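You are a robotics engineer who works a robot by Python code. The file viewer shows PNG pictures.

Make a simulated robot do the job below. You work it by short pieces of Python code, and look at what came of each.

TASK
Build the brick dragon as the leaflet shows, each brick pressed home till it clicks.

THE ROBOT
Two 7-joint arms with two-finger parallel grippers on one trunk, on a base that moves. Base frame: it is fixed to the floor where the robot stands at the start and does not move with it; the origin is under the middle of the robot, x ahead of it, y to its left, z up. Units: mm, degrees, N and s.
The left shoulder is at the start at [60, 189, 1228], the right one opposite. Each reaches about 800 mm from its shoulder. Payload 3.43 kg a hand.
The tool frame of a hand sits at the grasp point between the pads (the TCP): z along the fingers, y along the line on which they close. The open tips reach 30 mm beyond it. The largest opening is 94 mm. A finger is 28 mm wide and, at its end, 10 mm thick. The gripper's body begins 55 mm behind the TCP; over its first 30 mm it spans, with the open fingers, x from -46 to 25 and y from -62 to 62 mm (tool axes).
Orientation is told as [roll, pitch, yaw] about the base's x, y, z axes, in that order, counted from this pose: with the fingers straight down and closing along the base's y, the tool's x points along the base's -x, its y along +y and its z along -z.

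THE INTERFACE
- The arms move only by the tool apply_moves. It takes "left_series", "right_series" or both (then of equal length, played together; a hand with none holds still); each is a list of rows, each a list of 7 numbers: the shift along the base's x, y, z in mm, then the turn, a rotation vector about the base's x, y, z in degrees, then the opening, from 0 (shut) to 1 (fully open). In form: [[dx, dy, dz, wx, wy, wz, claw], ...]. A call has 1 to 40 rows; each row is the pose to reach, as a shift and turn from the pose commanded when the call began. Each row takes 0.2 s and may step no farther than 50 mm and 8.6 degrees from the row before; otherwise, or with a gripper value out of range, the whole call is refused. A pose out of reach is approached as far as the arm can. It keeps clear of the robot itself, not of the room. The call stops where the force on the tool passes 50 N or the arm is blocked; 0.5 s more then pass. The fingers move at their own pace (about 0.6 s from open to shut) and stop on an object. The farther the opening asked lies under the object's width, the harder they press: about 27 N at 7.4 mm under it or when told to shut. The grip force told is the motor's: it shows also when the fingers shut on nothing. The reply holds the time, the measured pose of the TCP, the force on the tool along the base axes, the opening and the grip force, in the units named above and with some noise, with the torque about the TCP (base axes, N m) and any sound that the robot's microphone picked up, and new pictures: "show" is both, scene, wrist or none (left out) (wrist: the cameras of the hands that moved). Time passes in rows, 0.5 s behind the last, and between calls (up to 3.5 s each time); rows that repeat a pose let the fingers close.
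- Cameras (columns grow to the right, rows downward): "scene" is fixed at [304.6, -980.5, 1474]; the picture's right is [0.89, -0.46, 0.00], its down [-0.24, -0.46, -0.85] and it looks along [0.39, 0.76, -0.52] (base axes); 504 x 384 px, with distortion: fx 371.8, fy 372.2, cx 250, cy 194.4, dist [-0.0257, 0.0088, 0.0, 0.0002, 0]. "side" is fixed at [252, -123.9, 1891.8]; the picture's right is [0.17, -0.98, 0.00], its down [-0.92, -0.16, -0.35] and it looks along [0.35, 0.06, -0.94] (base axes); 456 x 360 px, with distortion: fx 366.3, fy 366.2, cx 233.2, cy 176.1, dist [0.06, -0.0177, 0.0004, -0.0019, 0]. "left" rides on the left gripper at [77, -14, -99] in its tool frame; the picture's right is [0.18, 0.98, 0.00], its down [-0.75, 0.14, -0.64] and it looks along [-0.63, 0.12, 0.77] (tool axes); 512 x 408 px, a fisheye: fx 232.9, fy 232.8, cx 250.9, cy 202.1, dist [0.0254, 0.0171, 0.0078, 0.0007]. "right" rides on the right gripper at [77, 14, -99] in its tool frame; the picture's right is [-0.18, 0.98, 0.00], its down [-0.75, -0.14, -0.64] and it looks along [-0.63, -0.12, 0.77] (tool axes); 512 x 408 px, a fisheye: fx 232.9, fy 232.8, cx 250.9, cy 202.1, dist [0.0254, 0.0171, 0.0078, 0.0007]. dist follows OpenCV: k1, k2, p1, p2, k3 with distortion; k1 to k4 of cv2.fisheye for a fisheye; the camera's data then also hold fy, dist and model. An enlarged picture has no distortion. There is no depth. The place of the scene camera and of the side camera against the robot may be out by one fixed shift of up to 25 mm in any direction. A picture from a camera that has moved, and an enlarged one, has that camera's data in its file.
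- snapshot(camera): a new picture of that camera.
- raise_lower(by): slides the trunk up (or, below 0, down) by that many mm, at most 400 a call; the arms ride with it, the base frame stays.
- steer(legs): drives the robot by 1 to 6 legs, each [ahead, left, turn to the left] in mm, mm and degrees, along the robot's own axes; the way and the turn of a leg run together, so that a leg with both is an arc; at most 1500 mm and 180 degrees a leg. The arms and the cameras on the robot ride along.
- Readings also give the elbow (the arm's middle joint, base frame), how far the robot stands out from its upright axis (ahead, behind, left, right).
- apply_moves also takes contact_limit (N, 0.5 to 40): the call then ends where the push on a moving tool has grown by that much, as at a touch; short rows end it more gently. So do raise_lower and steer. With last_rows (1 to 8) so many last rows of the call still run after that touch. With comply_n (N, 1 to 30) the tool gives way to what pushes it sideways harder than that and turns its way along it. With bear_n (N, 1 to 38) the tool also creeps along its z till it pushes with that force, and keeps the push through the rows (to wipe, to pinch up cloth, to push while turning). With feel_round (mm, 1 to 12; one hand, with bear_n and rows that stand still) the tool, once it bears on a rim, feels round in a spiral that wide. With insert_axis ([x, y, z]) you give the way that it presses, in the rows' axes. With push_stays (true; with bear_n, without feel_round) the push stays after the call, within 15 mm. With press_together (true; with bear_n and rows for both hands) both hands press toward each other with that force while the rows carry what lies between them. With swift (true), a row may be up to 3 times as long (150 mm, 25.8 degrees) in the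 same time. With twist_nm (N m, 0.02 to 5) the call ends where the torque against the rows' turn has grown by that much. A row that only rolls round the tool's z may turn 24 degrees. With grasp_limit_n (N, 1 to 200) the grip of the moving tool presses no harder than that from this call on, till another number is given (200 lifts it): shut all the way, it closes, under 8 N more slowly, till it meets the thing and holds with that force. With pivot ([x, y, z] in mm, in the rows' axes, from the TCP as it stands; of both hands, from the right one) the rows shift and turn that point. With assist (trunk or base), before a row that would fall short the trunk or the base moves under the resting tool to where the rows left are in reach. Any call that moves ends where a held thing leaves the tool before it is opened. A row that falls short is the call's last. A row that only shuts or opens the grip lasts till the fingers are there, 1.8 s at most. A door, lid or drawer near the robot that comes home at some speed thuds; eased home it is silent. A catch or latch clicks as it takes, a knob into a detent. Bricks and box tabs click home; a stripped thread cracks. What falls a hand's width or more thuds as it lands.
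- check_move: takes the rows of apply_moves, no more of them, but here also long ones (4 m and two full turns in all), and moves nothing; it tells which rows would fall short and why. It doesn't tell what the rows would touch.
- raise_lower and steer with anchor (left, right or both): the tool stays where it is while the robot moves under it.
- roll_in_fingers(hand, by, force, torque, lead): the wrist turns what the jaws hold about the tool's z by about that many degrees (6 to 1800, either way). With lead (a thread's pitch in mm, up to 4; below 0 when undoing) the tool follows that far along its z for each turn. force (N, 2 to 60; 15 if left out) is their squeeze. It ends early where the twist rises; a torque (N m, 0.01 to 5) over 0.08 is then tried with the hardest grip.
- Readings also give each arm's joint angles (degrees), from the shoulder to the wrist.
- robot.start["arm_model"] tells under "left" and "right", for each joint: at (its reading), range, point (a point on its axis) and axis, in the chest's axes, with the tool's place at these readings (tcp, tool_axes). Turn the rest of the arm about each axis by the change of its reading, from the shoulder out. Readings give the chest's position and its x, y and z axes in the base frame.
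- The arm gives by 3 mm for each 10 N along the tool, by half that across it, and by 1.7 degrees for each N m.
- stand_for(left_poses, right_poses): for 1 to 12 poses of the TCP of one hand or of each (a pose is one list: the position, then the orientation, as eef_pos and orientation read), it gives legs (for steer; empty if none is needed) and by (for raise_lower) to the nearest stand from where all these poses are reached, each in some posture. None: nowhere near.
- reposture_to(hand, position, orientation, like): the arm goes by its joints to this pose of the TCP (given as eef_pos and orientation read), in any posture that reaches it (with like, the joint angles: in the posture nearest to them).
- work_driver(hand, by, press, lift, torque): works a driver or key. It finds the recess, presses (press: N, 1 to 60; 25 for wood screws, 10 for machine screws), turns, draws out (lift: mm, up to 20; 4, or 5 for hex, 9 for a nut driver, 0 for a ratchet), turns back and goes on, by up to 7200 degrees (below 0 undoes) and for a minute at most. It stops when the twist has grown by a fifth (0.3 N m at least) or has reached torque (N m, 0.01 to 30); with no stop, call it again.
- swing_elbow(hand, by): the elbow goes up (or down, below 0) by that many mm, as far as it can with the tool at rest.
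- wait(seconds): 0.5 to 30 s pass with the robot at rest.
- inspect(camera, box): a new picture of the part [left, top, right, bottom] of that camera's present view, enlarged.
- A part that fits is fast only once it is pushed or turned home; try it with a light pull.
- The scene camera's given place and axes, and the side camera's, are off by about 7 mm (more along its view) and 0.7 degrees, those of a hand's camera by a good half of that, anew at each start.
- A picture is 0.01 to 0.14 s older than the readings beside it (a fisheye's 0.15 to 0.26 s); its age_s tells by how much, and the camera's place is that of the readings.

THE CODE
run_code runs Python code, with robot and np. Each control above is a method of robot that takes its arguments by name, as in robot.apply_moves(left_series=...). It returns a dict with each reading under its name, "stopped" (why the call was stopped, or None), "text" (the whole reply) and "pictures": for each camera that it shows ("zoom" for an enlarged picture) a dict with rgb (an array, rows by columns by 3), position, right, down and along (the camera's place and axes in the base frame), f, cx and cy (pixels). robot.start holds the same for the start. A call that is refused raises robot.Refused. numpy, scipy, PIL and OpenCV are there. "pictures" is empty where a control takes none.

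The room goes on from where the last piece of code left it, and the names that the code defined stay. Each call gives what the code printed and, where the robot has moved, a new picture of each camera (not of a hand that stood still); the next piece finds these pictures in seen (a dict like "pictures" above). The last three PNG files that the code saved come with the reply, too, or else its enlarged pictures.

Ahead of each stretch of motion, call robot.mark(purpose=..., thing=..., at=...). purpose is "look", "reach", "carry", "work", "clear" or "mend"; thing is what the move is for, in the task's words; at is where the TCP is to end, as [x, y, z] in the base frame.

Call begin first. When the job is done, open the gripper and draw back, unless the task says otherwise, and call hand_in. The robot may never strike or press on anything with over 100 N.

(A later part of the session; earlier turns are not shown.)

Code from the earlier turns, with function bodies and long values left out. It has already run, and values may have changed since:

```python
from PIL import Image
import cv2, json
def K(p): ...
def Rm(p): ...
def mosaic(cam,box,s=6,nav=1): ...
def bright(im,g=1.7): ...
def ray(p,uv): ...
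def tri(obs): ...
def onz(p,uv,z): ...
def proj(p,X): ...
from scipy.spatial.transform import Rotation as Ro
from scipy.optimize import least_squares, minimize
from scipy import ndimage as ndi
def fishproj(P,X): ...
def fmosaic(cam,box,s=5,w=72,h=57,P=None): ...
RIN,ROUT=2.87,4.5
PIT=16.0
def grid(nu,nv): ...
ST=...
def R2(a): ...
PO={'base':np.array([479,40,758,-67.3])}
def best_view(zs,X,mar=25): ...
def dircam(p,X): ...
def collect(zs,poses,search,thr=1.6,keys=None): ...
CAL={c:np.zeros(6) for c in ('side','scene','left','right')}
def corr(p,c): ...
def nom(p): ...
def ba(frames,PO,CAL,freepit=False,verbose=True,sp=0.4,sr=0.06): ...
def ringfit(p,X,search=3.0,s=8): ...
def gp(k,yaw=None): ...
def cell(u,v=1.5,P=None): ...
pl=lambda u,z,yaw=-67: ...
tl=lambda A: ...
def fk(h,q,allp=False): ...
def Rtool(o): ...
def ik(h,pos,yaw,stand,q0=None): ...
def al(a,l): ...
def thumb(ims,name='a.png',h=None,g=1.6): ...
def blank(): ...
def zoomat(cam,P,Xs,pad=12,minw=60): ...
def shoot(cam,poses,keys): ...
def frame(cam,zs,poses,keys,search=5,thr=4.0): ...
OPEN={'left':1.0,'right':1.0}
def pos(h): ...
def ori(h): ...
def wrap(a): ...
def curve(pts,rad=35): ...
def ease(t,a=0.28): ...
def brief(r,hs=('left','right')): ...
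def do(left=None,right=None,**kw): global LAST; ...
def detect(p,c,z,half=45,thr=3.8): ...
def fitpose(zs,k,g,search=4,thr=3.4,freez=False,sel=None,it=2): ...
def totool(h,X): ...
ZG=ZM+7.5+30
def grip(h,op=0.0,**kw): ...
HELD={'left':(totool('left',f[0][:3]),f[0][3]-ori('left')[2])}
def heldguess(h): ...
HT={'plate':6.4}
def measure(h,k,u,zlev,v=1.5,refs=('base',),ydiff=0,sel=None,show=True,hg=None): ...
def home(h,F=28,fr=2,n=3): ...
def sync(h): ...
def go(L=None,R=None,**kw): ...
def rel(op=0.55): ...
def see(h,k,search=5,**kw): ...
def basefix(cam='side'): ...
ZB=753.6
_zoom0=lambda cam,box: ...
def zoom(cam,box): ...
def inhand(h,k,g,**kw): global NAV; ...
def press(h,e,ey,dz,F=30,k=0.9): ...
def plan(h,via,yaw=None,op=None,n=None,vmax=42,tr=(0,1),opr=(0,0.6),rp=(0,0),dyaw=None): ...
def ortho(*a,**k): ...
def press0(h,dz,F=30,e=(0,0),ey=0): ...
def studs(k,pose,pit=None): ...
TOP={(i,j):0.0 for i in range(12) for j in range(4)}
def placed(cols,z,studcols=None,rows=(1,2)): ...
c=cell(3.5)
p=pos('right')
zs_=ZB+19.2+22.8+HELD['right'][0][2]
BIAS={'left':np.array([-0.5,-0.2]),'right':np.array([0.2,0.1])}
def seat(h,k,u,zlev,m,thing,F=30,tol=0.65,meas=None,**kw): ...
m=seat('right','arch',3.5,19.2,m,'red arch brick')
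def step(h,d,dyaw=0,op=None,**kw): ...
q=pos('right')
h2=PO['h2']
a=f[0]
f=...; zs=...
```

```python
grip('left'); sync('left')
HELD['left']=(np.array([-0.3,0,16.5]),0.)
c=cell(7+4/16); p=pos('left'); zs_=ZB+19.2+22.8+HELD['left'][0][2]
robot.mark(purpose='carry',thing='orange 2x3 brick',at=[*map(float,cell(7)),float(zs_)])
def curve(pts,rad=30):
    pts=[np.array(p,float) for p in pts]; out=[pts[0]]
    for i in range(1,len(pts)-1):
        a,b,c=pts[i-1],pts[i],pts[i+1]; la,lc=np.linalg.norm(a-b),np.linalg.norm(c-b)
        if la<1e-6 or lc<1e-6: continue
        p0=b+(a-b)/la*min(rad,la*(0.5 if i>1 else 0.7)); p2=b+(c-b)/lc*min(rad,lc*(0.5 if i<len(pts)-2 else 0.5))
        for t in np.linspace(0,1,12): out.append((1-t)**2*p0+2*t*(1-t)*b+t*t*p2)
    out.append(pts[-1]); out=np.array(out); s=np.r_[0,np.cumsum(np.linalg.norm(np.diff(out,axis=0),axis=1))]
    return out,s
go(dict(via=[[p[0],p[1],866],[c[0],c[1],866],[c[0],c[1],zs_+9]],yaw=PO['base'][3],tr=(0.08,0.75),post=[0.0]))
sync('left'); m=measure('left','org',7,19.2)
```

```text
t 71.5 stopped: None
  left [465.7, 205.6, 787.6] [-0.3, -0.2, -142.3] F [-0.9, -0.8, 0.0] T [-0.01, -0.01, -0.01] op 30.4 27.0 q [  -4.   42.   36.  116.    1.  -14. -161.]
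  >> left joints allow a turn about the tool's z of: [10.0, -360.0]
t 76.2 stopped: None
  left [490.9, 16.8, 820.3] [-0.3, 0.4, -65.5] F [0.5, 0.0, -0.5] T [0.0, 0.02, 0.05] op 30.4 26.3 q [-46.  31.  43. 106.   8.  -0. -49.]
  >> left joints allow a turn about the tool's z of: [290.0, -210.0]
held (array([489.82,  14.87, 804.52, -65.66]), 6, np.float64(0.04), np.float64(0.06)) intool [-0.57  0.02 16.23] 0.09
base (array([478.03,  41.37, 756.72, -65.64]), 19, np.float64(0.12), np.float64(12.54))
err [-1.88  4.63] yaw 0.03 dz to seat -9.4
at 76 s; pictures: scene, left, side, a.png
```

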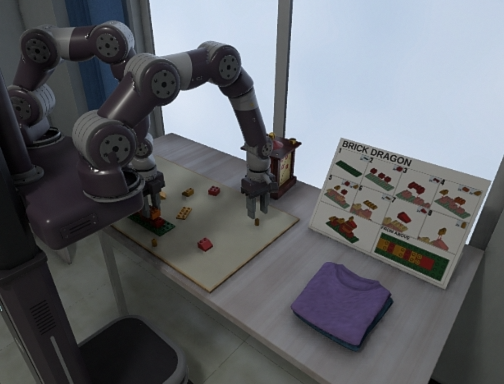

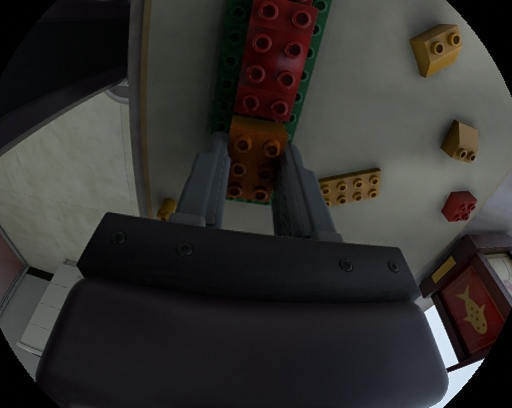

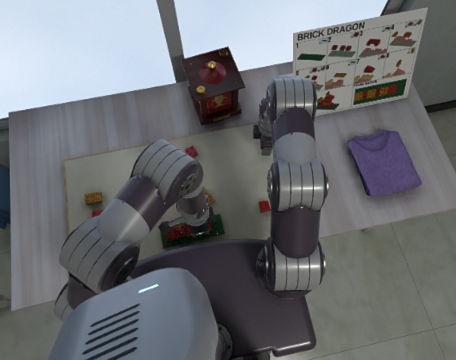

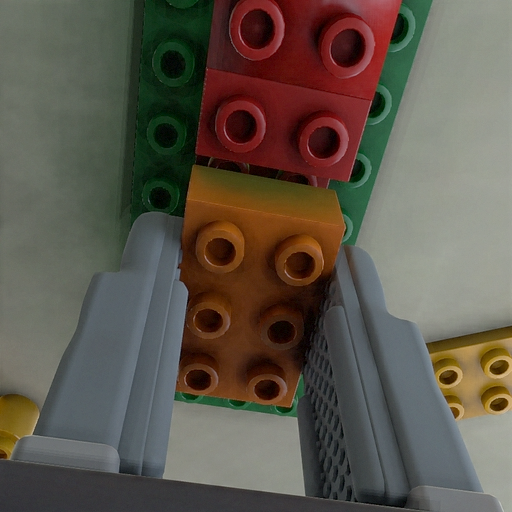

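```python
m=seat('left','org',7,19.2,m,'orange 2x3 brick'); thumb([zoom('left',[180,70,330,240])],h=400)
```

```text
t 77.1 stopped: None
  left [489.1, 21.2, 815.9] [-0.3, 0.3, -65.5] F [-0.3, 0.6, -0.2] T [-0.01, -0.01, 0.0] op 30.4 27.0 q [-46.  28.  50. 102.   7.   0. -48.]
  >> left joints allow a turn about the tool's z of: [290.0, -360.0]
held (array([489.49,  20.39, 799.82, -65.54]), 6, np.float64(0.04), np.float64(0.07)) intool [-0.37 -0.   15.84] 0.13
base (array([480.41,  42.87, 757.36, -65.6 ]), 20, np.float64(1.58), np.float64(14.55))
err [0.84 0.63] yaw -0.06 dz to seat -4.06
t 78.0 stopped: None
  left [489.3, 21.2, 815.9] [-0.4, 0.3, -65.5] F [-0.3, -0.5, -0.6] T [0.0, 0.0, -0.03] op 30.4 27.0 q [-46.  28.  50. 102.   7.   0. -48.]
  >> left joints allow a turn about the tool's z of: [290.0, -360.0]
held (array([489.66,  20.28, 799.83, -65.55]), 6, np.float64(0.04), np.float64(0.07)) intool [-0.36  0.   15.83] 0.14
base (array([480.5 ,  42.76, 757.24, -65.62]), 20, np.float64(1.53), np.float64(14.58))
err [0.75 0.61] yaw -0.06 dz to seat -4.19
t 78.9 stopped: None
  left [488.8, 21.8, 816.1] [-0.3, 0.3, -65.5] F [-0.3, -0.8, -0.3] T [0.02, -0.03, 0.0] op 30.4 27.1 q [-45.  28.  49. 103.   7.   0. -48.]
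  >> left joints allow a turn about the tool's z of: [290.0, -360.0]
held (array([488.98,  19.58, 799.97, -65.61]), 6, np.float64(0.03), np.float64(0.08)) intool [-0.38  0.   15.86] 0.15
base (array([479.19,  41.16, 757.08, -65.7 ]), 20, np.float64(1.51), np.float64(14.57))
err [ 0.09 -0.3 ] yaw -0.09 dz to seat -4.49
t 81.3 stopped: stopped in row 9 (left hand): the force on the tool changed by as much as was asked; the commanded pose now lies on the row's line, as far along as the tool got
  left [490.5, 21.8, 809.5] [-0.1, 0.1, -65.6] F [0.8, -0.2, 1.1] T [-0.05, -0.02, 0.01] op 30.4 26.7 q [-45.  28.  50. 102.   5.   0. -47.]
  >> left joints allow a turn about the tool's z of: [290.0, -360.0]
  >> heard: click
  >> stopped in row 9 (left hand): the force on the tool changed by as much as was asked; the commanded pose now lies on the row's line, as far along as the tool got
held (array([491.51,  21.71, 796.61, -65.63]), 6, np.float64(0.03), np.float64(0.09)) intool [-0.29  0.02 15.56] 0.13
base (array([481.55,  43.59, 758.19, -65.66]), 20, np.float64(1.56), np.float64(15.17))
err [-0.08  0.02] yaw -0.03 dz to seat -0.03
at 81 s; pictures: scene, left, side, a.png
```

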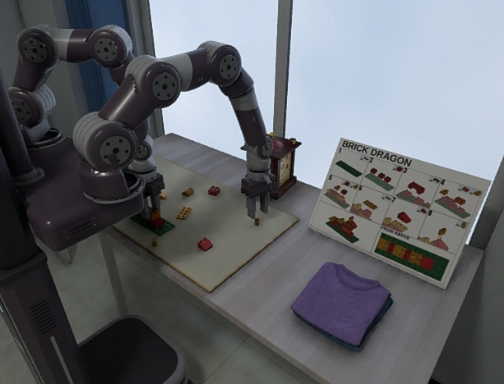

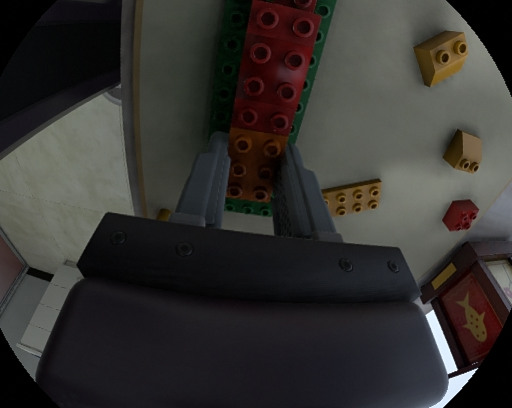

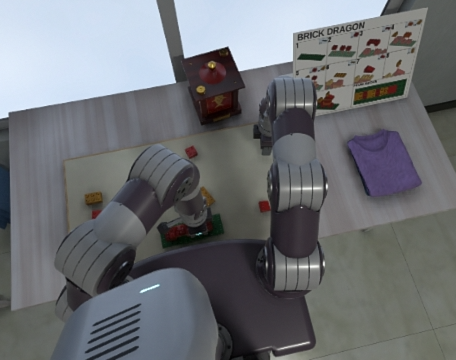

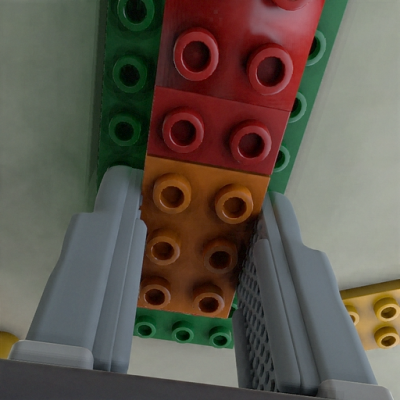

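```python
def fitpose(zs,k,g,search=4,thr=3.4,freez=False,sel=None,it=2):
    g=np.array(g,float)
    for n in range(it):
        obs=[]
        for i,X in enumerate(studs(k,g)):
            if sel is not None and i not in sel: continue
            z=best_view(zs,X,12)
            if z is None: continue
            r=ringfit(z,X,search if n==0 else 1.5)
            if r and r[1]>thr: obs.append((i,r[0],np.array(z['position'])))
        if not obs: return None
        I=[o[0] for o in obs];Y=np.array([o[1] for o in obs]);O=np.array([o[2] for o in obs]); g0=g.copy()
        def res(x):
            S=studs(k,x)[I]; Yz=O+(Y-O)*((S[:,2]-O[:,2])/(Y[:,2]-O[:,2]))[:,None]
            return np.r_[(S-Yz)[:,:2].ravel(),(x[2]-g0[2])*(0.003 if freez else 100),(x[3]-g0[3])*1e-3]
        s=least_squares(res,g,loss='cauchy',f_scale=0.3); g=s.x; e=np.linalg.norm(s.fun[:-2].reshape(-1,2),axis=1)
    return g,len(obs),np.round(np.median(e),2),np.round(e.max(),2)
def measure(h,k,u,zlev,v=1.5,sel=None,show=True,hg=None):
    g=heldguess(h) if hg is None else hg
    f,zs=inhand(h,k,g,freez=len(ST[k])>=2,sel=sel); 
    HELD[h]=(totool(h,f[0][:3]),f[0][3]-ori(h)[2])
    zb=shoot(h,PO,['base']); zbc=[corr(z,CAL[h]) for z in zb]
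    fb=fitpose(zbc,'base',PO['base'],freez=True,thr=3.8)
    e=cell(u,v,P=fb[0])-f[0][:2]; ey=(fb[0][3]-f[0][3]+45)%90-45 if len(ST[k])>1 else 0.
    dz=(fb[0][2]+zlev+HT.get(k,19.2))-f[0][2]
    print('held',f[1:],'intool',HELD[h][0],round((HELD[h][1]+45)%90-45,2),'base',fb[0],fb[1:]); print('  err',e,'yaw',round(ey,2),'dz to seat',round(dz,2))
    if show: thumb([zoom(h,[180,70,330,240])],h=450)
    return e,ey,dz
measure('left','org',7,19.2,show=False)
placed([6,7,8],38.4)
zs=shoot('scene',PO,['yA']); print(fitpose([corr(z,CAL['scene']) for z in zs],'yA',PO['yA']),PO['yA'])
a=PO['yA']; p=pos('left')
robot.mark(purpose='reach',thing='yellow slope brick (tail)',at=[float(a[0]),float(a[1]),ZG])
go(dict(pre=rel(),via=[[p[0],p[1],858],[a[0],a[1],850],[a[0],a[1],ZG-1]],yaw=a[3],tr=(0.2,0.8)))
f,zs=see('left','yA'); f=fitpose([corr(z,CAL['left']) for z in zs],'yA',f[0],freez=True); print(totool('left',f[0][:3]),f[0][3]-ori('left')[2])
basefix(); thumb(zs,h=300)
```

```text
held (6, np.float64(0.03), np.float64(0.12)) intool [-0.37  0.01 15.69] 0.11 base [481.55  43.63 758.19 -65.65] (20, np.float64(0.06), np.float64(0.14))
  err [-0.09  0.13] yaw -0.0 dz to seat 0.11
(array([649.8 , 138.96, 769.97, -61.39]), 2, np.float64(0.02), np.float64(0.02)) [649.81 138.84 769.97 -61.73]
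t 84.2 stopped: None
  left [647.7, 139.2, 783.4] [-0.2, -0.1, -61.6] F [0.5, -0.6, 0.6] T [0.0, -0.01, -0.02] op 51.3 0.1 q [-20.  49.  36.  74.   0.  20. -63.]
  >> left joints allow a turn about the tool's z of: [110.0, -230.0]
yA (array([649.11, 141.55, 769.97, -61.94]), 2, np.float64(0.19), np.float64(0.19)) was [649.81 138.84 769.97 -61.73]
[-0.41  2.11 14.22] -0.0961719157857317
base side (array([480.27,  42.83, 757.18, -65.63]), 27, np.float64(0.07), np.float64(0.2))
at 84 s; pictures: scene, left, side, a.png
```

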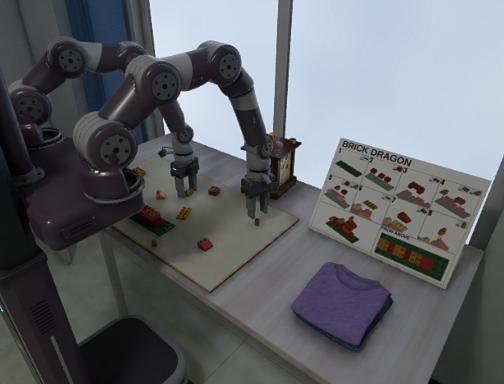

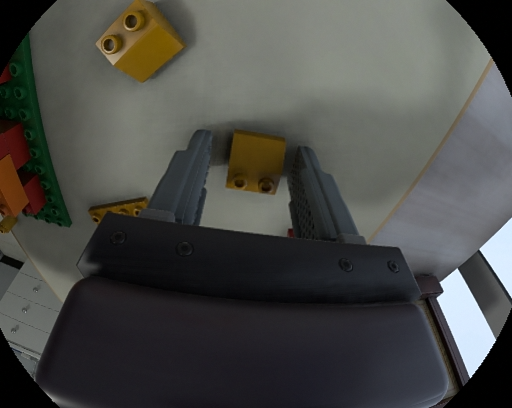

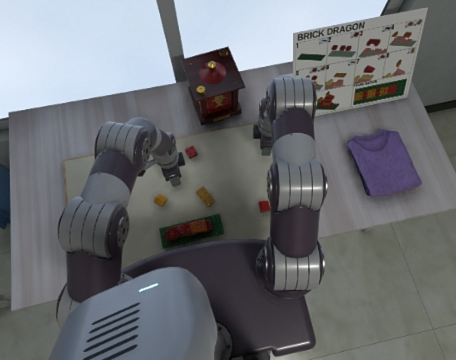

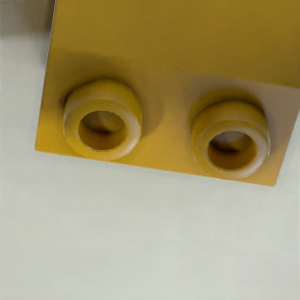

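```python
grip('left'); sync('left')
HELD['left']=(np.array([-0.4,0,14.3]),0.)
c=cell(0.5-4/16); p=pos('left'); zs_=ZB+19.2+22.8+HELD['left'][0][2]
robot.mark(purpose='carry',thing='yellow slope brick (tail)',at=[*map(float,cell(0.5)),float(zs_)])
go(dict(via=[[p[0],p[1],855],[c[0],c[1],855],[c[0],c[1],zs_+9]],yaw=PO['base'][3],tr=(0.08,0.75),post=[0.0]))
sync('left'); m=measure('left','yA',0.5,19.2)
```

```text
t 84.8 stopped: None
  left [647.6, 139.1, 783.7] [-0.2, 0.0, -61.6] F [-0.1, 0.2, -0.3] T [-0.01, -0.03, 0.0] op 30.8 27.0 q [-20.  49.  36.  74.   0.  21. -63.]
  >> left joints allow a turn about the tool's z of: [110.0, -230.0]
t 87.9 stopped: None
  left [445.5, 119.8, 819.0] [-0.3, 0.0, -65.2] F [0.0, 0.4, 0.2] T [0.02, 0.01, 0.0] op 30.8 27.3 q [-25.  19.  58. 111.  -1.  -9. -61.]
  >> left joints allow a turn about the tool's z of: [270.0, -230.0]
held (2, np.float64(0.0), np.float64(0.0)) intool [-0.3  -0.01 13.32] 0.2 base [479.85  41.96 756.89 -65.61] (6, np.float64(0.04), np.float64(0.07))
  err [ 1.92 -3.51] yaw -0.33 dz to seat -11.24
at 88 s; pictures: scene, left, side, a.png
```

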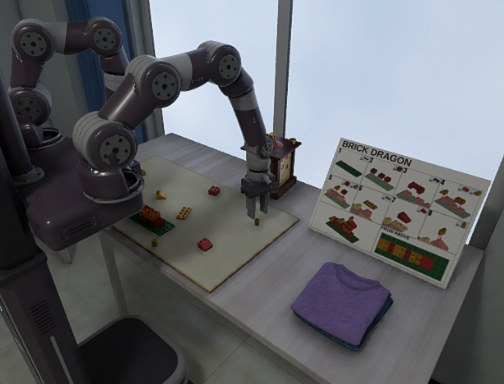

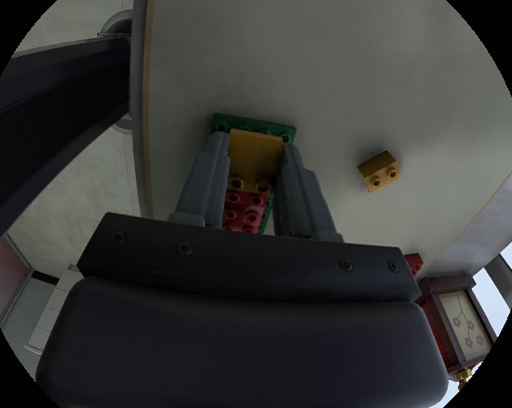

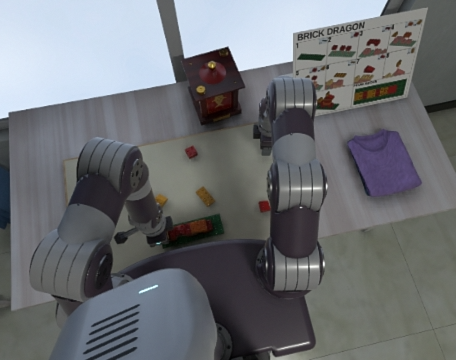

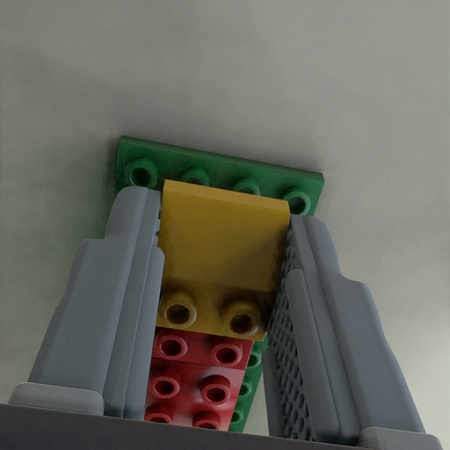

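```python
e,ey,dz=m
step('left',[*(e+BIAS['left']*0.6),dz+5.0],ey); sync('left'); m=measure('left','yA',0.5,19.2)
```

```text
t 88.8 stopped: None
  left [447.1, 116.0, 813.2] [-0.5, 0.1, -65.8] F [-0.1, 0.1, 0.0] T [-0.04, 0.0, -0.02] op 30.8 27.0 q [-26.  21.  59. 110.  -1.  -9. -61.]
  >> left joints allow a turn about the tool's z of: [270.0, -230.0]
held (2, np.float64(0.0), np.float64(0.0)) intool [-0.53 -0.03 13.68] 0.31 base [481.46  42.43 755.63 -65.47] (6, np.float64(0.05), np.float64(0.06))
  err [0.52 0.66] yaw 0.18 dz to seat -5.07
at 89 s; pictures: scene, left, side, a.png
```

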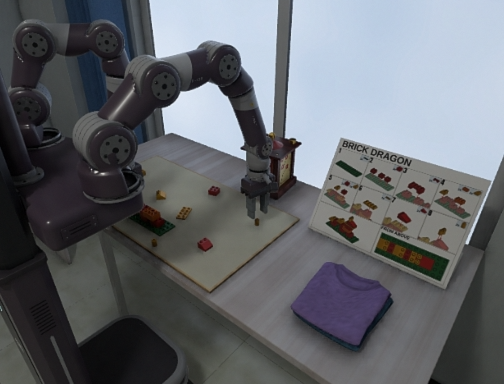

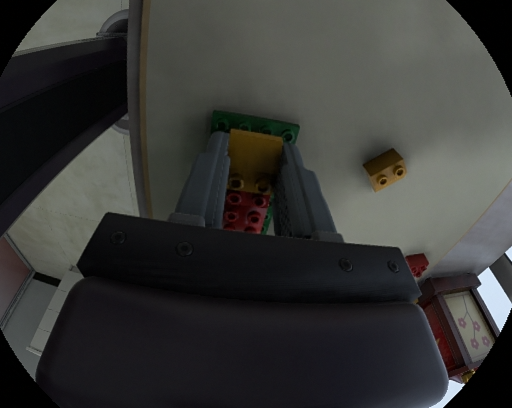

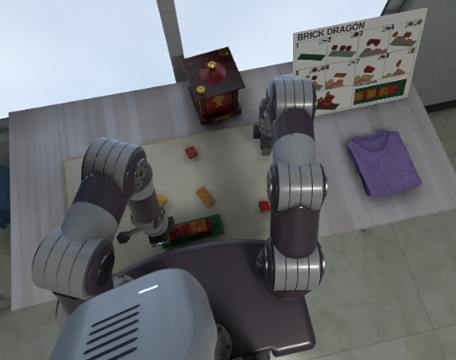

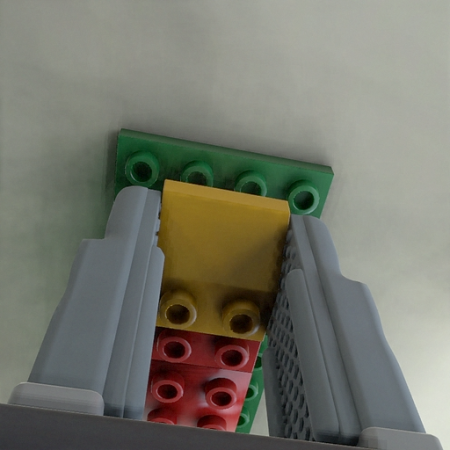

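```python
e,ey,dz=m
robot.mark(purpose='work',thing='yellow slope brick (tail)',at=[float(v) for v in pos('left')+[0,0,dz]])
r=press0('left',dz,24,e=(0.3,0.3)); sync('left'); m=measure('left','yA',0.5,19.2)
```

```text
t 91.0 stopped: stopped in row 8 (left hand): the force on the tool changed by as much as was asked; the commanded pose now lies on the row's line, as far along as the tool got
  left [448.3, 115.4, 808.1] [-0.5, 0.0, -65.8] F [1.4, 0.2, 3.3] T [-0.05, -0.05, -0.03] op 30.8 27.0 q [-26.  22.  59. 109.  -1. -10. -61.]
  >> left joints allow a turn about the tool's z of: [270.0, -230.0]
  >> heard: click
  >> stopped in row 8 (left hand): the force on the tool changed by as much as was asked; the commanded pose now lies on the row's line, as far along as the tool got
held (2, np.float64(0.0), np.float64(0.0)) intool [-0.51 -0.03 13.65] 0.28 base [480.02  42.21 756.68 -65.44] (5, np.float64(0.02), np.float64(0.05))
  err [-0.36  0.42] yaw 0.21 dz to seat 0.63
at 91 s; pictures: scene, left, side, a.png
```

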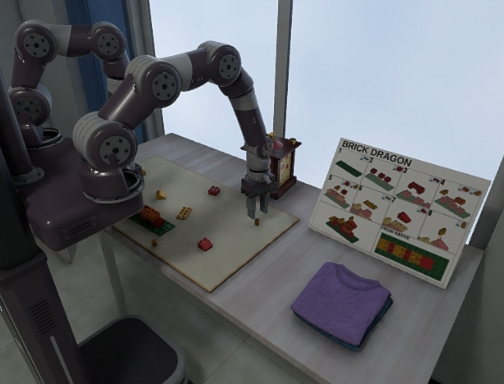

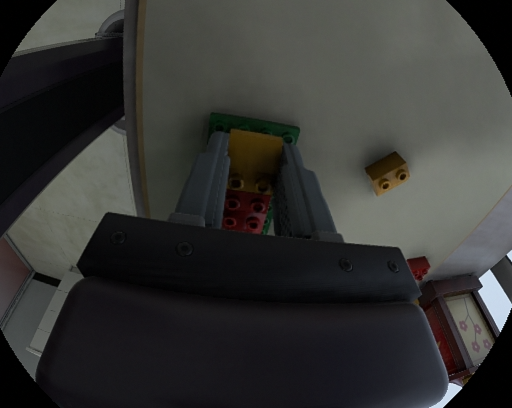

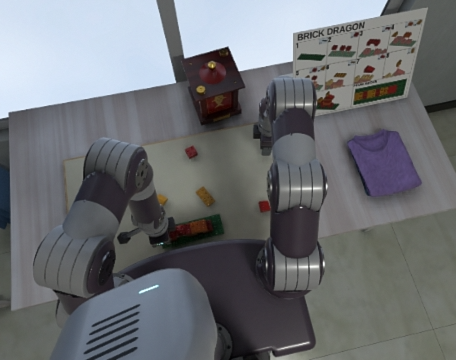

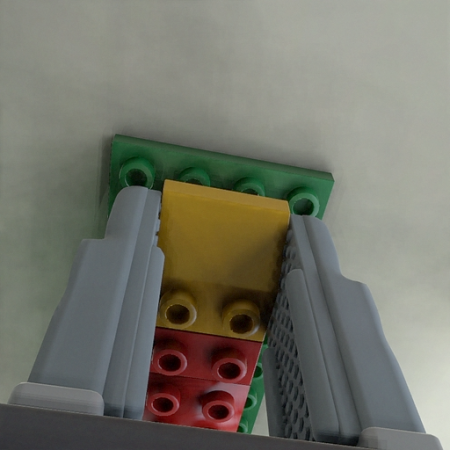

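```python
placed([0,1],38.4,[1])
zs=shoot('side',PO,['yB']); print(fitpose([corr(z,CAL['side']) for z in zs],'yB',PO['yB']),PO['yB'])
a=PO['yB']; p=pos('left')
robot.mark(purpose='reach',thing='yellow slope brick (back)',at=[float(a[0]),float(a[1]),ZG])
go(dict(pre=rel(),via=[[p[0],p[1],855],[a[0],a[1],850],[a[0],a[1],ZG-1]],yaw=a[3]-180,tr=(0.2,0.8)))
f,zs=see('left','yB'); f=fitpose([corr(z,CAL['left']) for z in zs],'yB',f[0],freez=True); print(totool('left',f[0][:3]),f[0][3]-ori('left')[2])
basefix(); thumb(zs+[zoom('scene',[115,190,185,240])],h=400)
```

```text
(array([558.11, 159.81, 769.97, 161.12]), 1, np.float64(0.0), np.float64(0.0)) [558.1  159.8  769.97 161.12]
t 94.5 stopped: None
  left [558.8, 159.9, 784.6] [-0.1, 0.0, -18.7] F [0.7, -0.2, 0.3] T [0.01, 0.04, -0.02] op 51.6 0.0 q [-16.  41.  42.  94.   1.   4. -24.]
  >> left joints allow a turn about the tool's z of: [150.0, -190.0]
yB (array([558.53, 160.23, 769.97, 161.1 ]), 2, np.float64(0.04), np.float64(0.04)) was [558.1  159.8  769.97 161.12]
[ 0.73 -0.02 15.22] 179.9256850558532
base side (array([479.95,  42.38, 757.18, -65.69]), 25, np.float64(0.05), np.float64(0.14))
at 94 s; pictures: scene, left, side, a.png
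```

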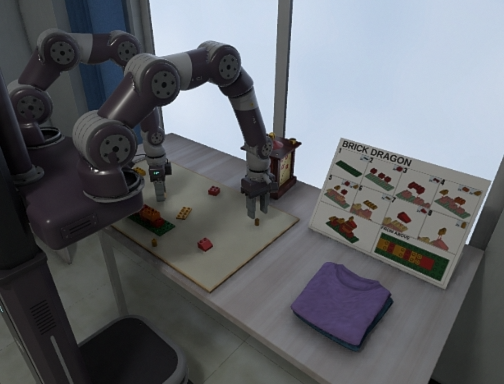

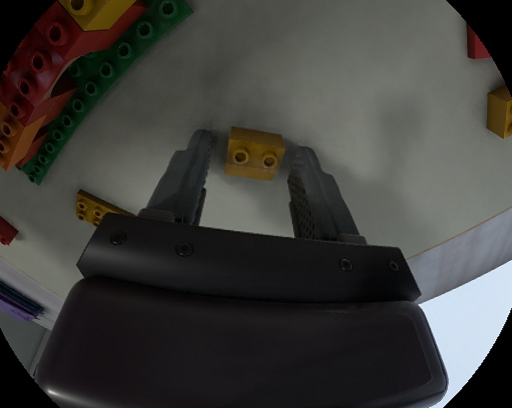

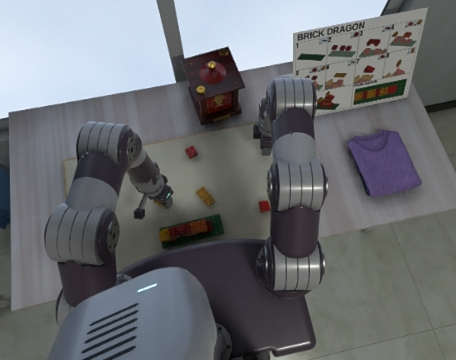

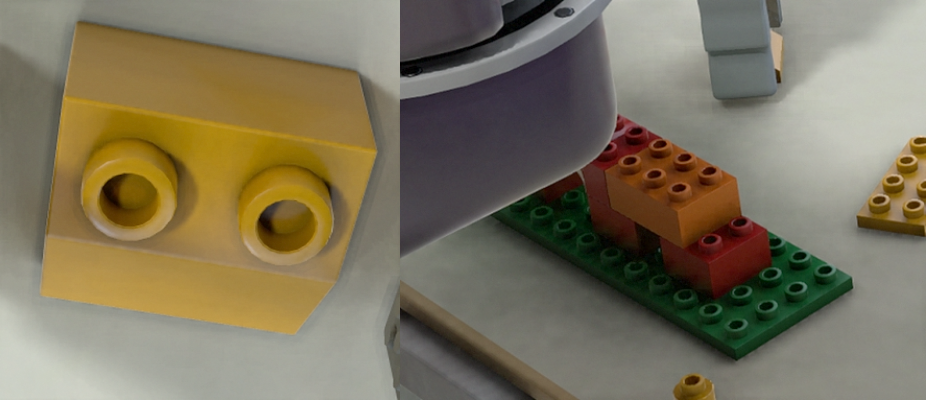

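```python
grip('left'); sync('left')
HELD['left']=(np.array([0.7,0,15.2]),180.)
c=cell(3.5); p=pos('left'); zs_=ZB+38.4+22.8+HELD['left'][0][2]
S=corr(robot.snapshot(camera='side')['pictures']['side'],CAL['side'])
for z in (950,1000,1040): X=onz(S,(200,243),z); print(z,R2(-23)@X[:2])
robot.mark(purpose='carry',thing='yellow slope brick (back)',at=[float(c[0]),float(c[1]),float(zs_)])
go(dict(via=[[p[0],p[1],868],[c[0],c[1],868],[c[0],c[1],zs_+9]],yaw=PO['base'][3]+180,tr=(0.04,0.92),post=[0.0]))
sync('left'); m=measure('left','yB',3.5,38.4)
```

```text
t 95.5 stopped: None
  left [558.4, 160.2, 784.5] [-0.1, 0.0, -18.7] F [-0.6, -1.0, 2.7] T [0.02, 0.03, 0.01] op 30.2 27.2 q [-16.  41.  42.  93.   2.   4. -26.]
  >> left joints allow a turn about the tool's z of: [310.0, -360.0]
950 [ 375.95 -174.12]
1000 [ 366.12 -176.23]
1040 [ 358.25 -177.91]
t 100.8 stopped: None
  left [465.7, 71.2, 837.1] [0.0, -0.2, 114.6] F [0.0, 0.4, 0.9] T [-0.02, -0.04, 0.02] op 30.2 27.1 q [-37.  23.  49. 114.   3.  -5. 127.]
  >> left joints allow a turn about the tool's z of: [80.0, -200.0]
held (2, np.float64(0.0), np.float64(0.0)) intool [-0.33  0.14 16.51] -0.1 base [481.15  42.09 757.41 -65.63] (22, np.float64(0.07), np.float64(0.19))
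  err [ 1.46 -0.92] yaw 0.0 dz to seat -6.36
at 101 s; pictures: scene, left, side, a.png
```

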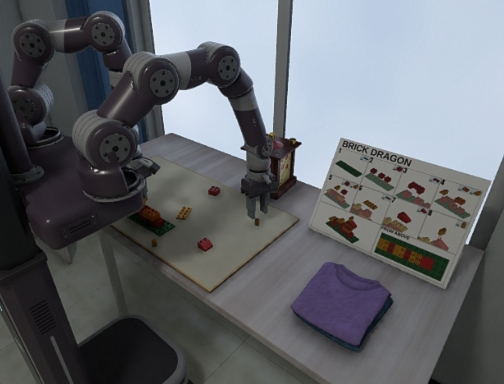

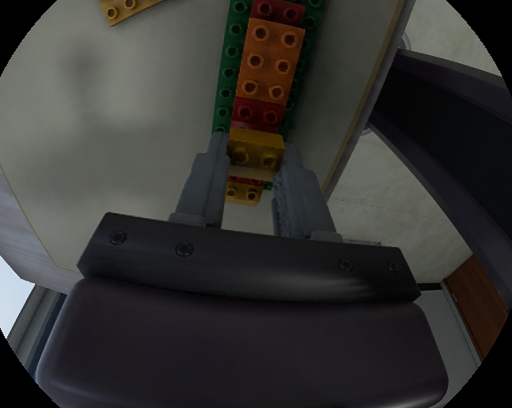

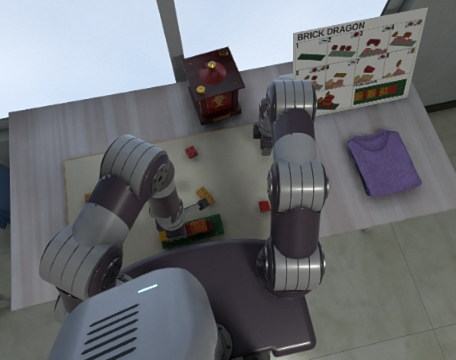

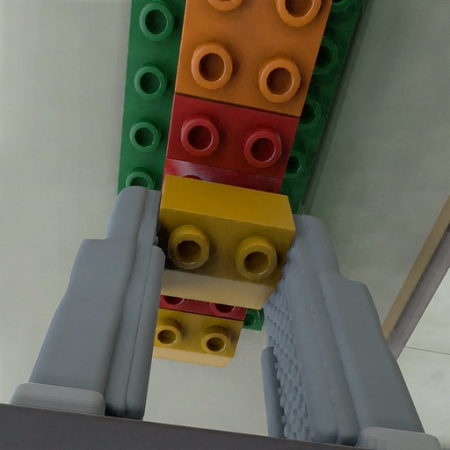

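```python
def Rpart(x): return Ro.from_euler('ZYX',[x[3],x[4],x[5]],degrees=True).as_matrix()
def circ(c,r,n=24,a0=0,a1=360):
    a=np.radians(np.linspace(a0,a1,n,endpoint=(a1-a0)<360)); return [(np.array(c)+r*np.array([np.cos(t),np.sin(t),0]),np.array([-np.sin(t),np.cos(t),0])) for t in a]
def seg(a,b,n=14,m=0.12):
    a,b=np.array(a,float),np.array(b,float); return [(a+(b-a)*t,(b-a)/np.linalg.norm(b-a)) for t in np.linspace(m,1-m,n)]
def edgefit(z,E,x0,rng=(10,5,3,3),prior=(1e-3,1e-3,1e-3,1e-3,1e-2,1e-2),draw=None):
    im=np.log(np.clip(z['rgb'].astype(np.float32),0,255)+12); im=ndi.gaussian_filter(im,(1.0,1.0,0))
    Pl=np.array([e[0] for e in E]);Tl=np.array([e[1] for e in E]); x=np.array(x0,float); x0=x.copy()
    W=lambda x,P:P@Rpart(x).T+x[:3]
    for R_ in rng:
        uv=proj(z,W(x,Pl)); t=proj(z,W(x,Pl+Tl*0.1))-uv; t/=np.linalg.norm(t,axis=1,keepdims=True); nrm=np.c_[-t[:,1],t[:,0]]
        d=np.arange(-R_-1,R_+1.01,0.25); prof=0
        for s in(-2,0,2):
            q=uv[:,None]+nrm[:,None]*d[None,:,None]+t[:,None]*s
            prof=prof+np.stack([ndi.map_coordinates(im[...,c],[q[...,1],q[...,0]],order=1,mode='nearest') for c in range(3)],-1)
        g=np.linalg.norm(prof[:,4:]-prof[:,:-4],axis=2)/3; dd=d[2:-2]; gi=(g*np.exp(-0.5*(dd/R_)**2*0.5)).argmax(1); off=dd[gi]; st=g[np.arange(len(g)),gi]
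        w=np.clip(st/0.06,0,1); tg=uv+nrm*off[:,None]
        res=lambda y:np.r_[w*((proj(z,W(y,Pl))-tg)*nrm).sum(1),(y-x0)*np.array(prior)]
        s=least_squares(res,x,loss='cauchy',f_scale=0.8); x=s.x
    if draw:
        I=cv2.resize(bright(z['rgb'],1.8),None,fx=1.5,fy=1.5,interpolation=cv2.INTER_CUBIC)
        for u in proj(z,W(x,Pl)): cv2.circle(I,(int(u[0]*1.5+.75),int(u[1]*1.5+.75)),1,(0,255,255),-1)
        Image.fromarray(I).save(draw)
    return x,np.median(np.abs(s.fun[:-6]))
def studE(k): return [e for s in ST[k] for r in(RIN,ROUT) for e in circ([s[0]*16,s[1]*16,0],r,20)]
w_=15.9
EyB=studE('yB')+seg([w_,-w_,-3.6],[w_,w_,-3.6])+seg([w_,-w_,-22.8],[w_,w_,-22.8])+seg([0,-w_,-3.6],[0,w_,-3.6])+seg([w_,-w_,-16],[w_,-w_,-22.8],4)+seg([w_,w_,-16],[w_,w_,-22.8],4)
NAV=6; z=corr(zoom('left',[218,120,298,190]),CAL['left']); NAV=1
g=heldguess('left'); x,rr=edgefit(z,EyB,np.r_[g,0,0],draw='a.png'); print(g,x,rr,totool('left',x[:3]))
```

```text
[466.49  72.16 821.37 294.37] [466.39  72.12 821.37 294.21  -0.36   0.58] 0.8538043660051713 [-0.33  0.25 16.51]
at 101 s; pictures: a.png
```

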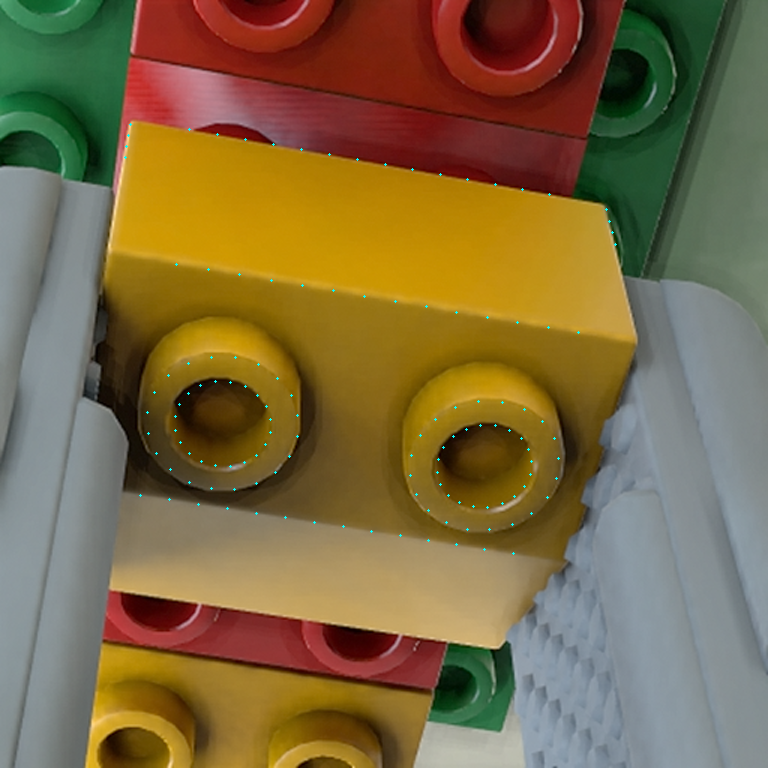

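```python
BIAS['left']=np.array([-0.3,-0.1])
m=seat('left','yB',3.5,38.4,m,'yellow slope brick (back)',tol=0.8); thumb([zoom('left',[180,70,330,240])],h=400)
```

```text
t 101.7 stopped: None
  left [466.3, 70.4, 834.9] [0.0, -0.3, 114.6] F [-0.3, -0.4, -0.4] T [0.03, 0.0, -0.04] op 30.2 26.7 q [-37.  23.  49. 113.   3.  -5. 127.]
  >> left joints allow a turn about the tool's z of: [360.0, -200.0]
held (2, np.float64(0.0), np.float64(0.0)) intool [-0.51  0.18 16.85] -0.21 base [481.4   41.28 757.8  -65.69] (24, np.float64(0.05), np.float64(0.23))
  err [0.54 0.3 ] yaw 0.1 dz to seat -4.69
t 103.9 stopped: stopped in row 9 (left hand): the force on the tool changed by as much as was asked; the commanded pose now lies on the row's line, as far along as the tool got
  left [468.7, 71.5, 833.4] [0.0, -0.2, 114.5] F [1.1, 1.0, 3.5] T [-0.02, 0.01, -0.03] op 30.2 26.8 q [-37.  24.  49. 113.   2.  -5. 128.]
  >> left joints allow a turn about the tool's z of: [360.0, -200.0]
  >> stopped in row 9 (left hand): the force on the tool changed by as much as was asked; the commanded pose now lies on the row's line, as far along as the tool got
held (2, np.float64(0.0), np.float64(0.0)) intool [-0.66  0.2  17.08] -0.25 base [480.66  41.6  756.12 -65.64] (24, np.float64(0.03), np.float64(0.16))
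  err [-0.38 -0.38] yaw 0.21 dz to seat -1.55
at 104 s; pictures: scene, left, side, a.png
```

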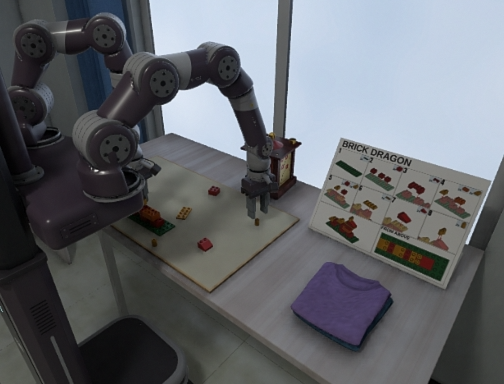

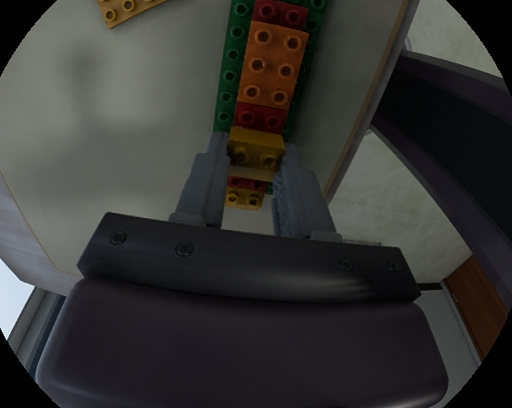

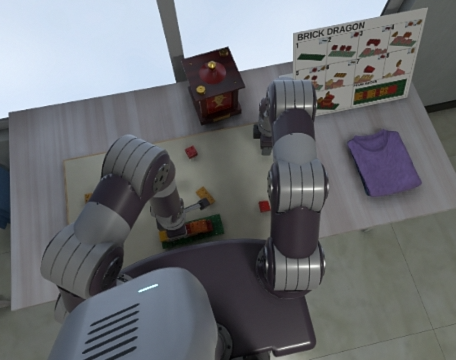

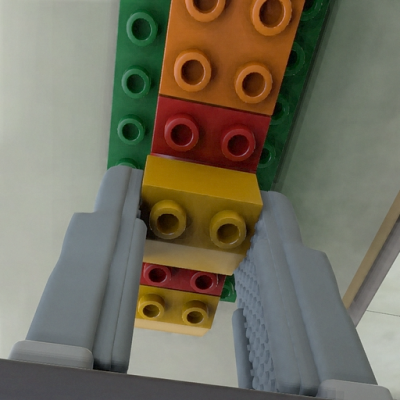

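```python
e,ey,dz=m
r=press0('left',dz,38,e=(e[0]-0.2,e[1])); sync('left'); m=measure('left','yB',3.5,38.4)
```

```text
t 106.0 stopped: stopped in row 8 (left hand): the force on the tool changed by as much as was asked; the commanded pose now lies on the row's line, as far along as the tool got
  left [468.4, 71.1, 833.2] [-0.5, -0.4, 114.7] F [1.6, 1.1, 4.0] T [0.03, 0.01, 0.01] op 30.2 27.2 q [-37.  24.  49. 113.   5.  -6. 125.]
  >> left joints allow a turn about the tool's z of: [360.0, -200.0]
  >> stopped in row 8 (left hand): the force on the tool changed by as much as was asked; the commanded pose now lies on the row's line, as far along as the tool got
held (2, np.float64(0.0), np.float64(0.0)) intool [-0.46  0.22 16.74] 0.12 base [481.87  41.76 757.64 -65.72] (24, np.float64(0.07), np.float64(0.16))
  err [0.19 0.22] yaw -0.27 dz to seat -1.76
at 106 s; pictures: scene, side, a.png
```

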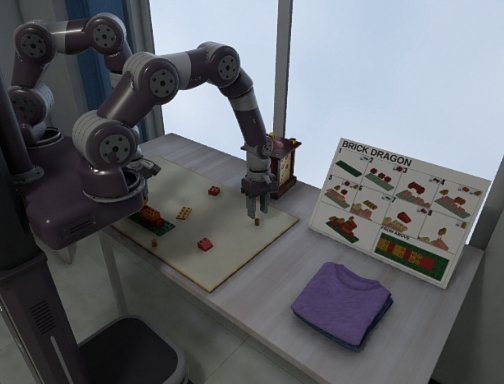

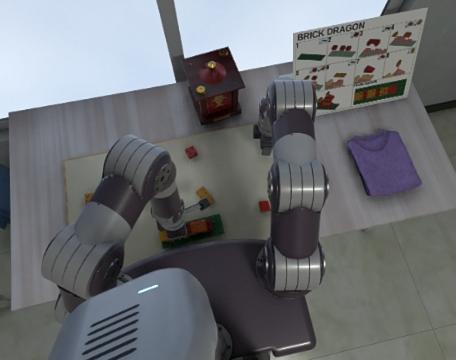

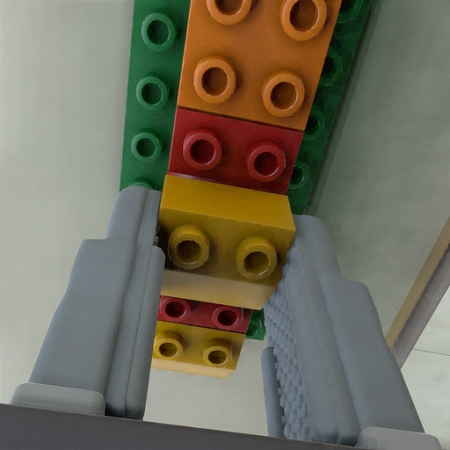

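```python
P_=corr(robot.snapshot(camera='right')['pictures']['right'],CAL['right']); u=fishproj(P_,np.r_[cell(3.5),795]); print(u)
NAV=6
z1=zoom('right',[u[0]-30,u[1]-30,u[0]+30,u[1]+30]); z=corr(zoom('left',[218,120,298,190]),CAL['left']); z3=zoom('side',[155,212,215,256]); z2=zoom('scene',[115,190,175,235]); NAV=1
g=heldguess('left'); x,rr=edgefit(z,EyB,np.r_[g,0,0],draw='b.png'); print(g,x,rr,totool('left',x[:3]))
thumb([z1,z2,z3],h=500)
```

```text
[447.51 289.73]
[468.53  70.71 817.   294.55] [468.7   70.36 817.78 294.27   0.09   1.08] 0.8963689196011817 [-0.07  0.2  15.96]
at 106 s; pictures: b.png, a.png
```

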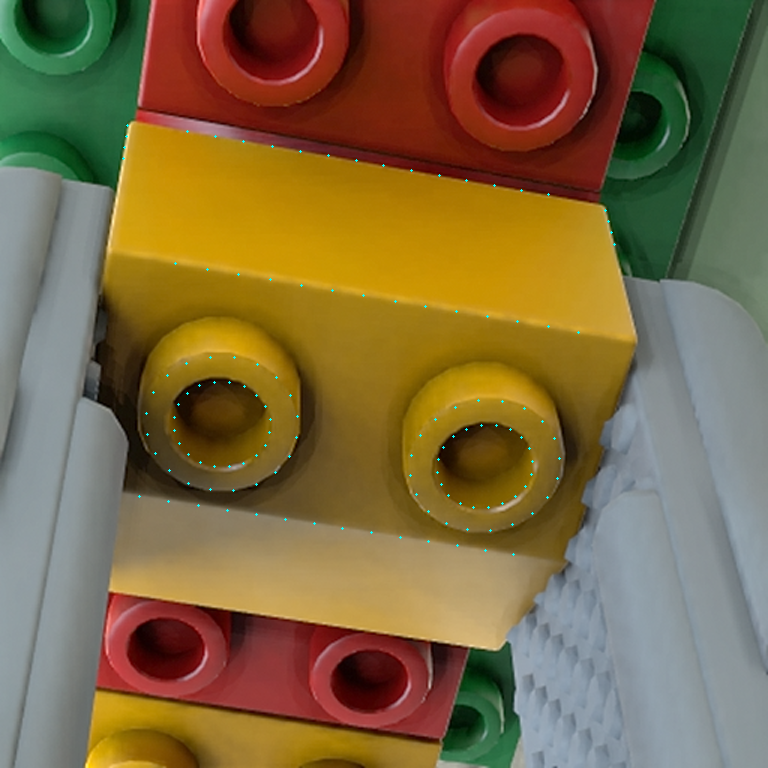

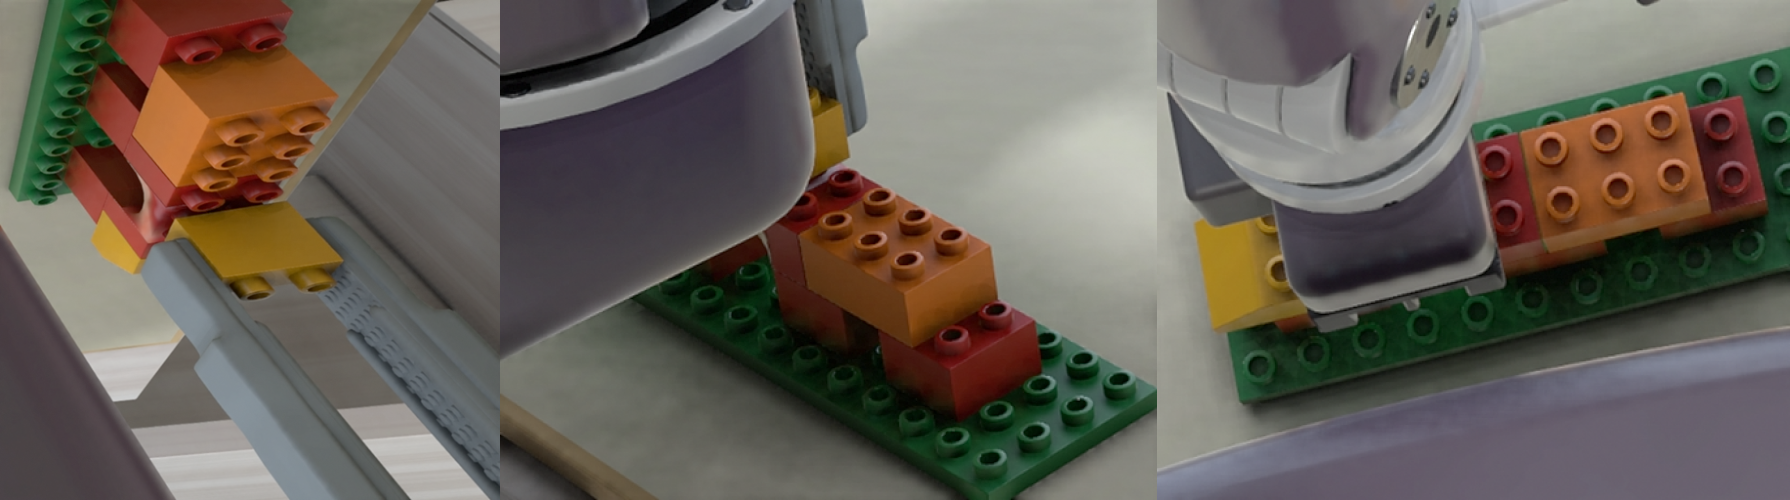

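```python
zb=shoot('left',PO,['base']); fb=fitpose([corr(q,CAL['left']) for q in zb],'base',PO['base'],freez=True,thr=3.8)[0]
def tob(X,fb): return np.r_[R2(-fb[3])@(X[:2]-fb[:2])+np.array([5.5,1.5])*16,X[2]-fb[2]+3.6]
for zz in(0,1.7,3.6,4.2):
    A=[tob(onz(z,np.array(u)/1.5-.5,fb[2]-3.6+38.4+zz),fb) for u in((131,122),(606,205),(137,113),(600,192))]; print(zz,*A,np.linalg.norm(A[0]-A[1]).round(2),np.linalg.norm(A[2]-A[3]).round(2))
print(4.5*16)
for zz in (1.7,3.6): 
    f=fitpose([z],'yB',np.r_[g[:2],fb[2]+38.4+19.2+zz,g[3]]); print(zz,tob(f[0][:3],fb),f[1:],totool('left',f[0][:3]))
blank()
```

```text
0 [71.15 39.98 38.4 ] [71.46  7.71 38.4 ] [71.83 39.67 38.4 ] [72.28  8.35 38.4 ] 32.27 31.32
1.7 [71.86 39.94 40.1 ] [72.17  8.07 40.1 ] [72.53 39.64 40.1 ] [72.97  8.71 40.1 ] 31.87 30.93
3.6 [72.65 39.9  42.  ] [72.96  8.48 42.  ] [73.31 39.6  42.  ] [73.75  9.1  42.  ] 31.43 30.5
4.2 [72.9  39.89 42.6 ] [73.2   8.61 42.6 ] [73.55 39.59 42.6 ] [73.99  9.23 42.6 ] 31.28 30.36
72.0
1.7 [56.09 23.8  62.9 ] (1, np.float64(0.0), np.float64(0.0)) [-0.5   0.16 16.8 ]
3.6 [57.18 23.99 64.8 ] (2, np.float64(0.09), np.float64(0.09)) [ 0.59 -0.04 14.89]
at 106 s; pictures: a.png
```

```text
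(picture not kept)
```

```python
def measure(h,k,u,zlev,v=1.5,sel=None,show=True,ztool=None):
    if ztool is not None: HELD[h][0][2]=ztool
    g=heldguess(h)
    f,zs=inhand(h,k,g,freez=ztool is None,sel=sel); 
    HELD[h]=(totool(h,f[0][:3]),f[0][3]-ori(h)[2])
    zb=shoot(h,PO,['base']); zbc=[corr(z,CAL[h]) for z in zb]
    fb=fitpose(zbc,'base',PO['base'],freez=True,thr=3.8)
    e=cell(u,v,P=fb[0])-f[0][:2]; ey=(fb[0][3]-f[0][3]+45)%90-45 if len(ST[k])>1 else 0.
    dz=(fb[0][2]+zlev+HT.get(k,19.2))-f[0][2]
    print('held',f[1:],'intool',HELD[h][0],round((HELD[h][1]+45)%90-45,2),'base',fb[0],fb[1:]); print('  err',e,'yaw',round(ey,2),'dz to seat',round(dz,2))
    if show: thumb([zoom(h,[180,70,330,240])],h=450)
    return e,ey,dz
HELD['left']=(np.array([0.59,-0.04,14.8]),HELD['left'][1])
e,ey,dz=measure('left','yB',3.5,38.4,ztool=14.8,show=False)
robot.mark(purpose='mend',thing='yellow slope brick (back)',at=[float(v) for v in pos('left')+[e[0],e[1],dz]])
step('left',[e[0]-0.3,e[1]-0.1,1.2],0); sync('left'); e,ey,dz=measure('left','yB',3.5,38.4,ztool=14.8,show=False)
if np.linalg.norm(e)<0.9:
    robot.mark(purpose='work',thing='yellow slope brick (back)',at=[float(v) for v in pos('left')+[0,0,dz]])
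    r=press0('left',dz,30,e=0.5*e+BIAS['left']*0.5); sync('left')
m=measure('left','yB',3.5,38.4,ztool=14.8)
```

```text
held (2, np.float64(0.09), np.float64(0.09)) intool [ 0.64 -0.05 14.8 ] 0.08 base [481.87  41.76 757.64 -65.72] (24, np.float64(0.06), np.float64(0.16))
  err [-0.51  1.13] yaw -0.23 dz to seat -3.7
t 106.9 stopped: None
  left [465.9, 73.0, 834.3] [0.1, -0.1, 114.6] F [-0.9, 0.4, 0.1] T [-0.01, -0.01, -0.02] op 30.2 27.1 q [-36.  23.  50. 112.   1.  -5. 129.]
  >> left joints allow a turn about the tool's z of: [360.0, -200.0]
held (2, np.float64(0.07), np.float64(0.07)) intool [ 0.62 -0.06 14.8 ] -0.14 base [481.1   42.55 756.92 -65.54] (24, np.float64(0.04), np.float64(0.21))
  err [ 1.58 -0.9 ] yaw 0.08 dz to seat -4.08
held (2, np.float64(0.07), np.float64(0.07)) intool [ 0.62 -0.06 14.8 ] -0.14 base [481.1   42.56 756.92 -65.54] (24, np.float64(0.04), np.float64(0.21))
  err [ 1.58 -0.9 ] yaw 0.08 dz to seat -4.08
at 107 s; pictures: scene, side, a.png
```

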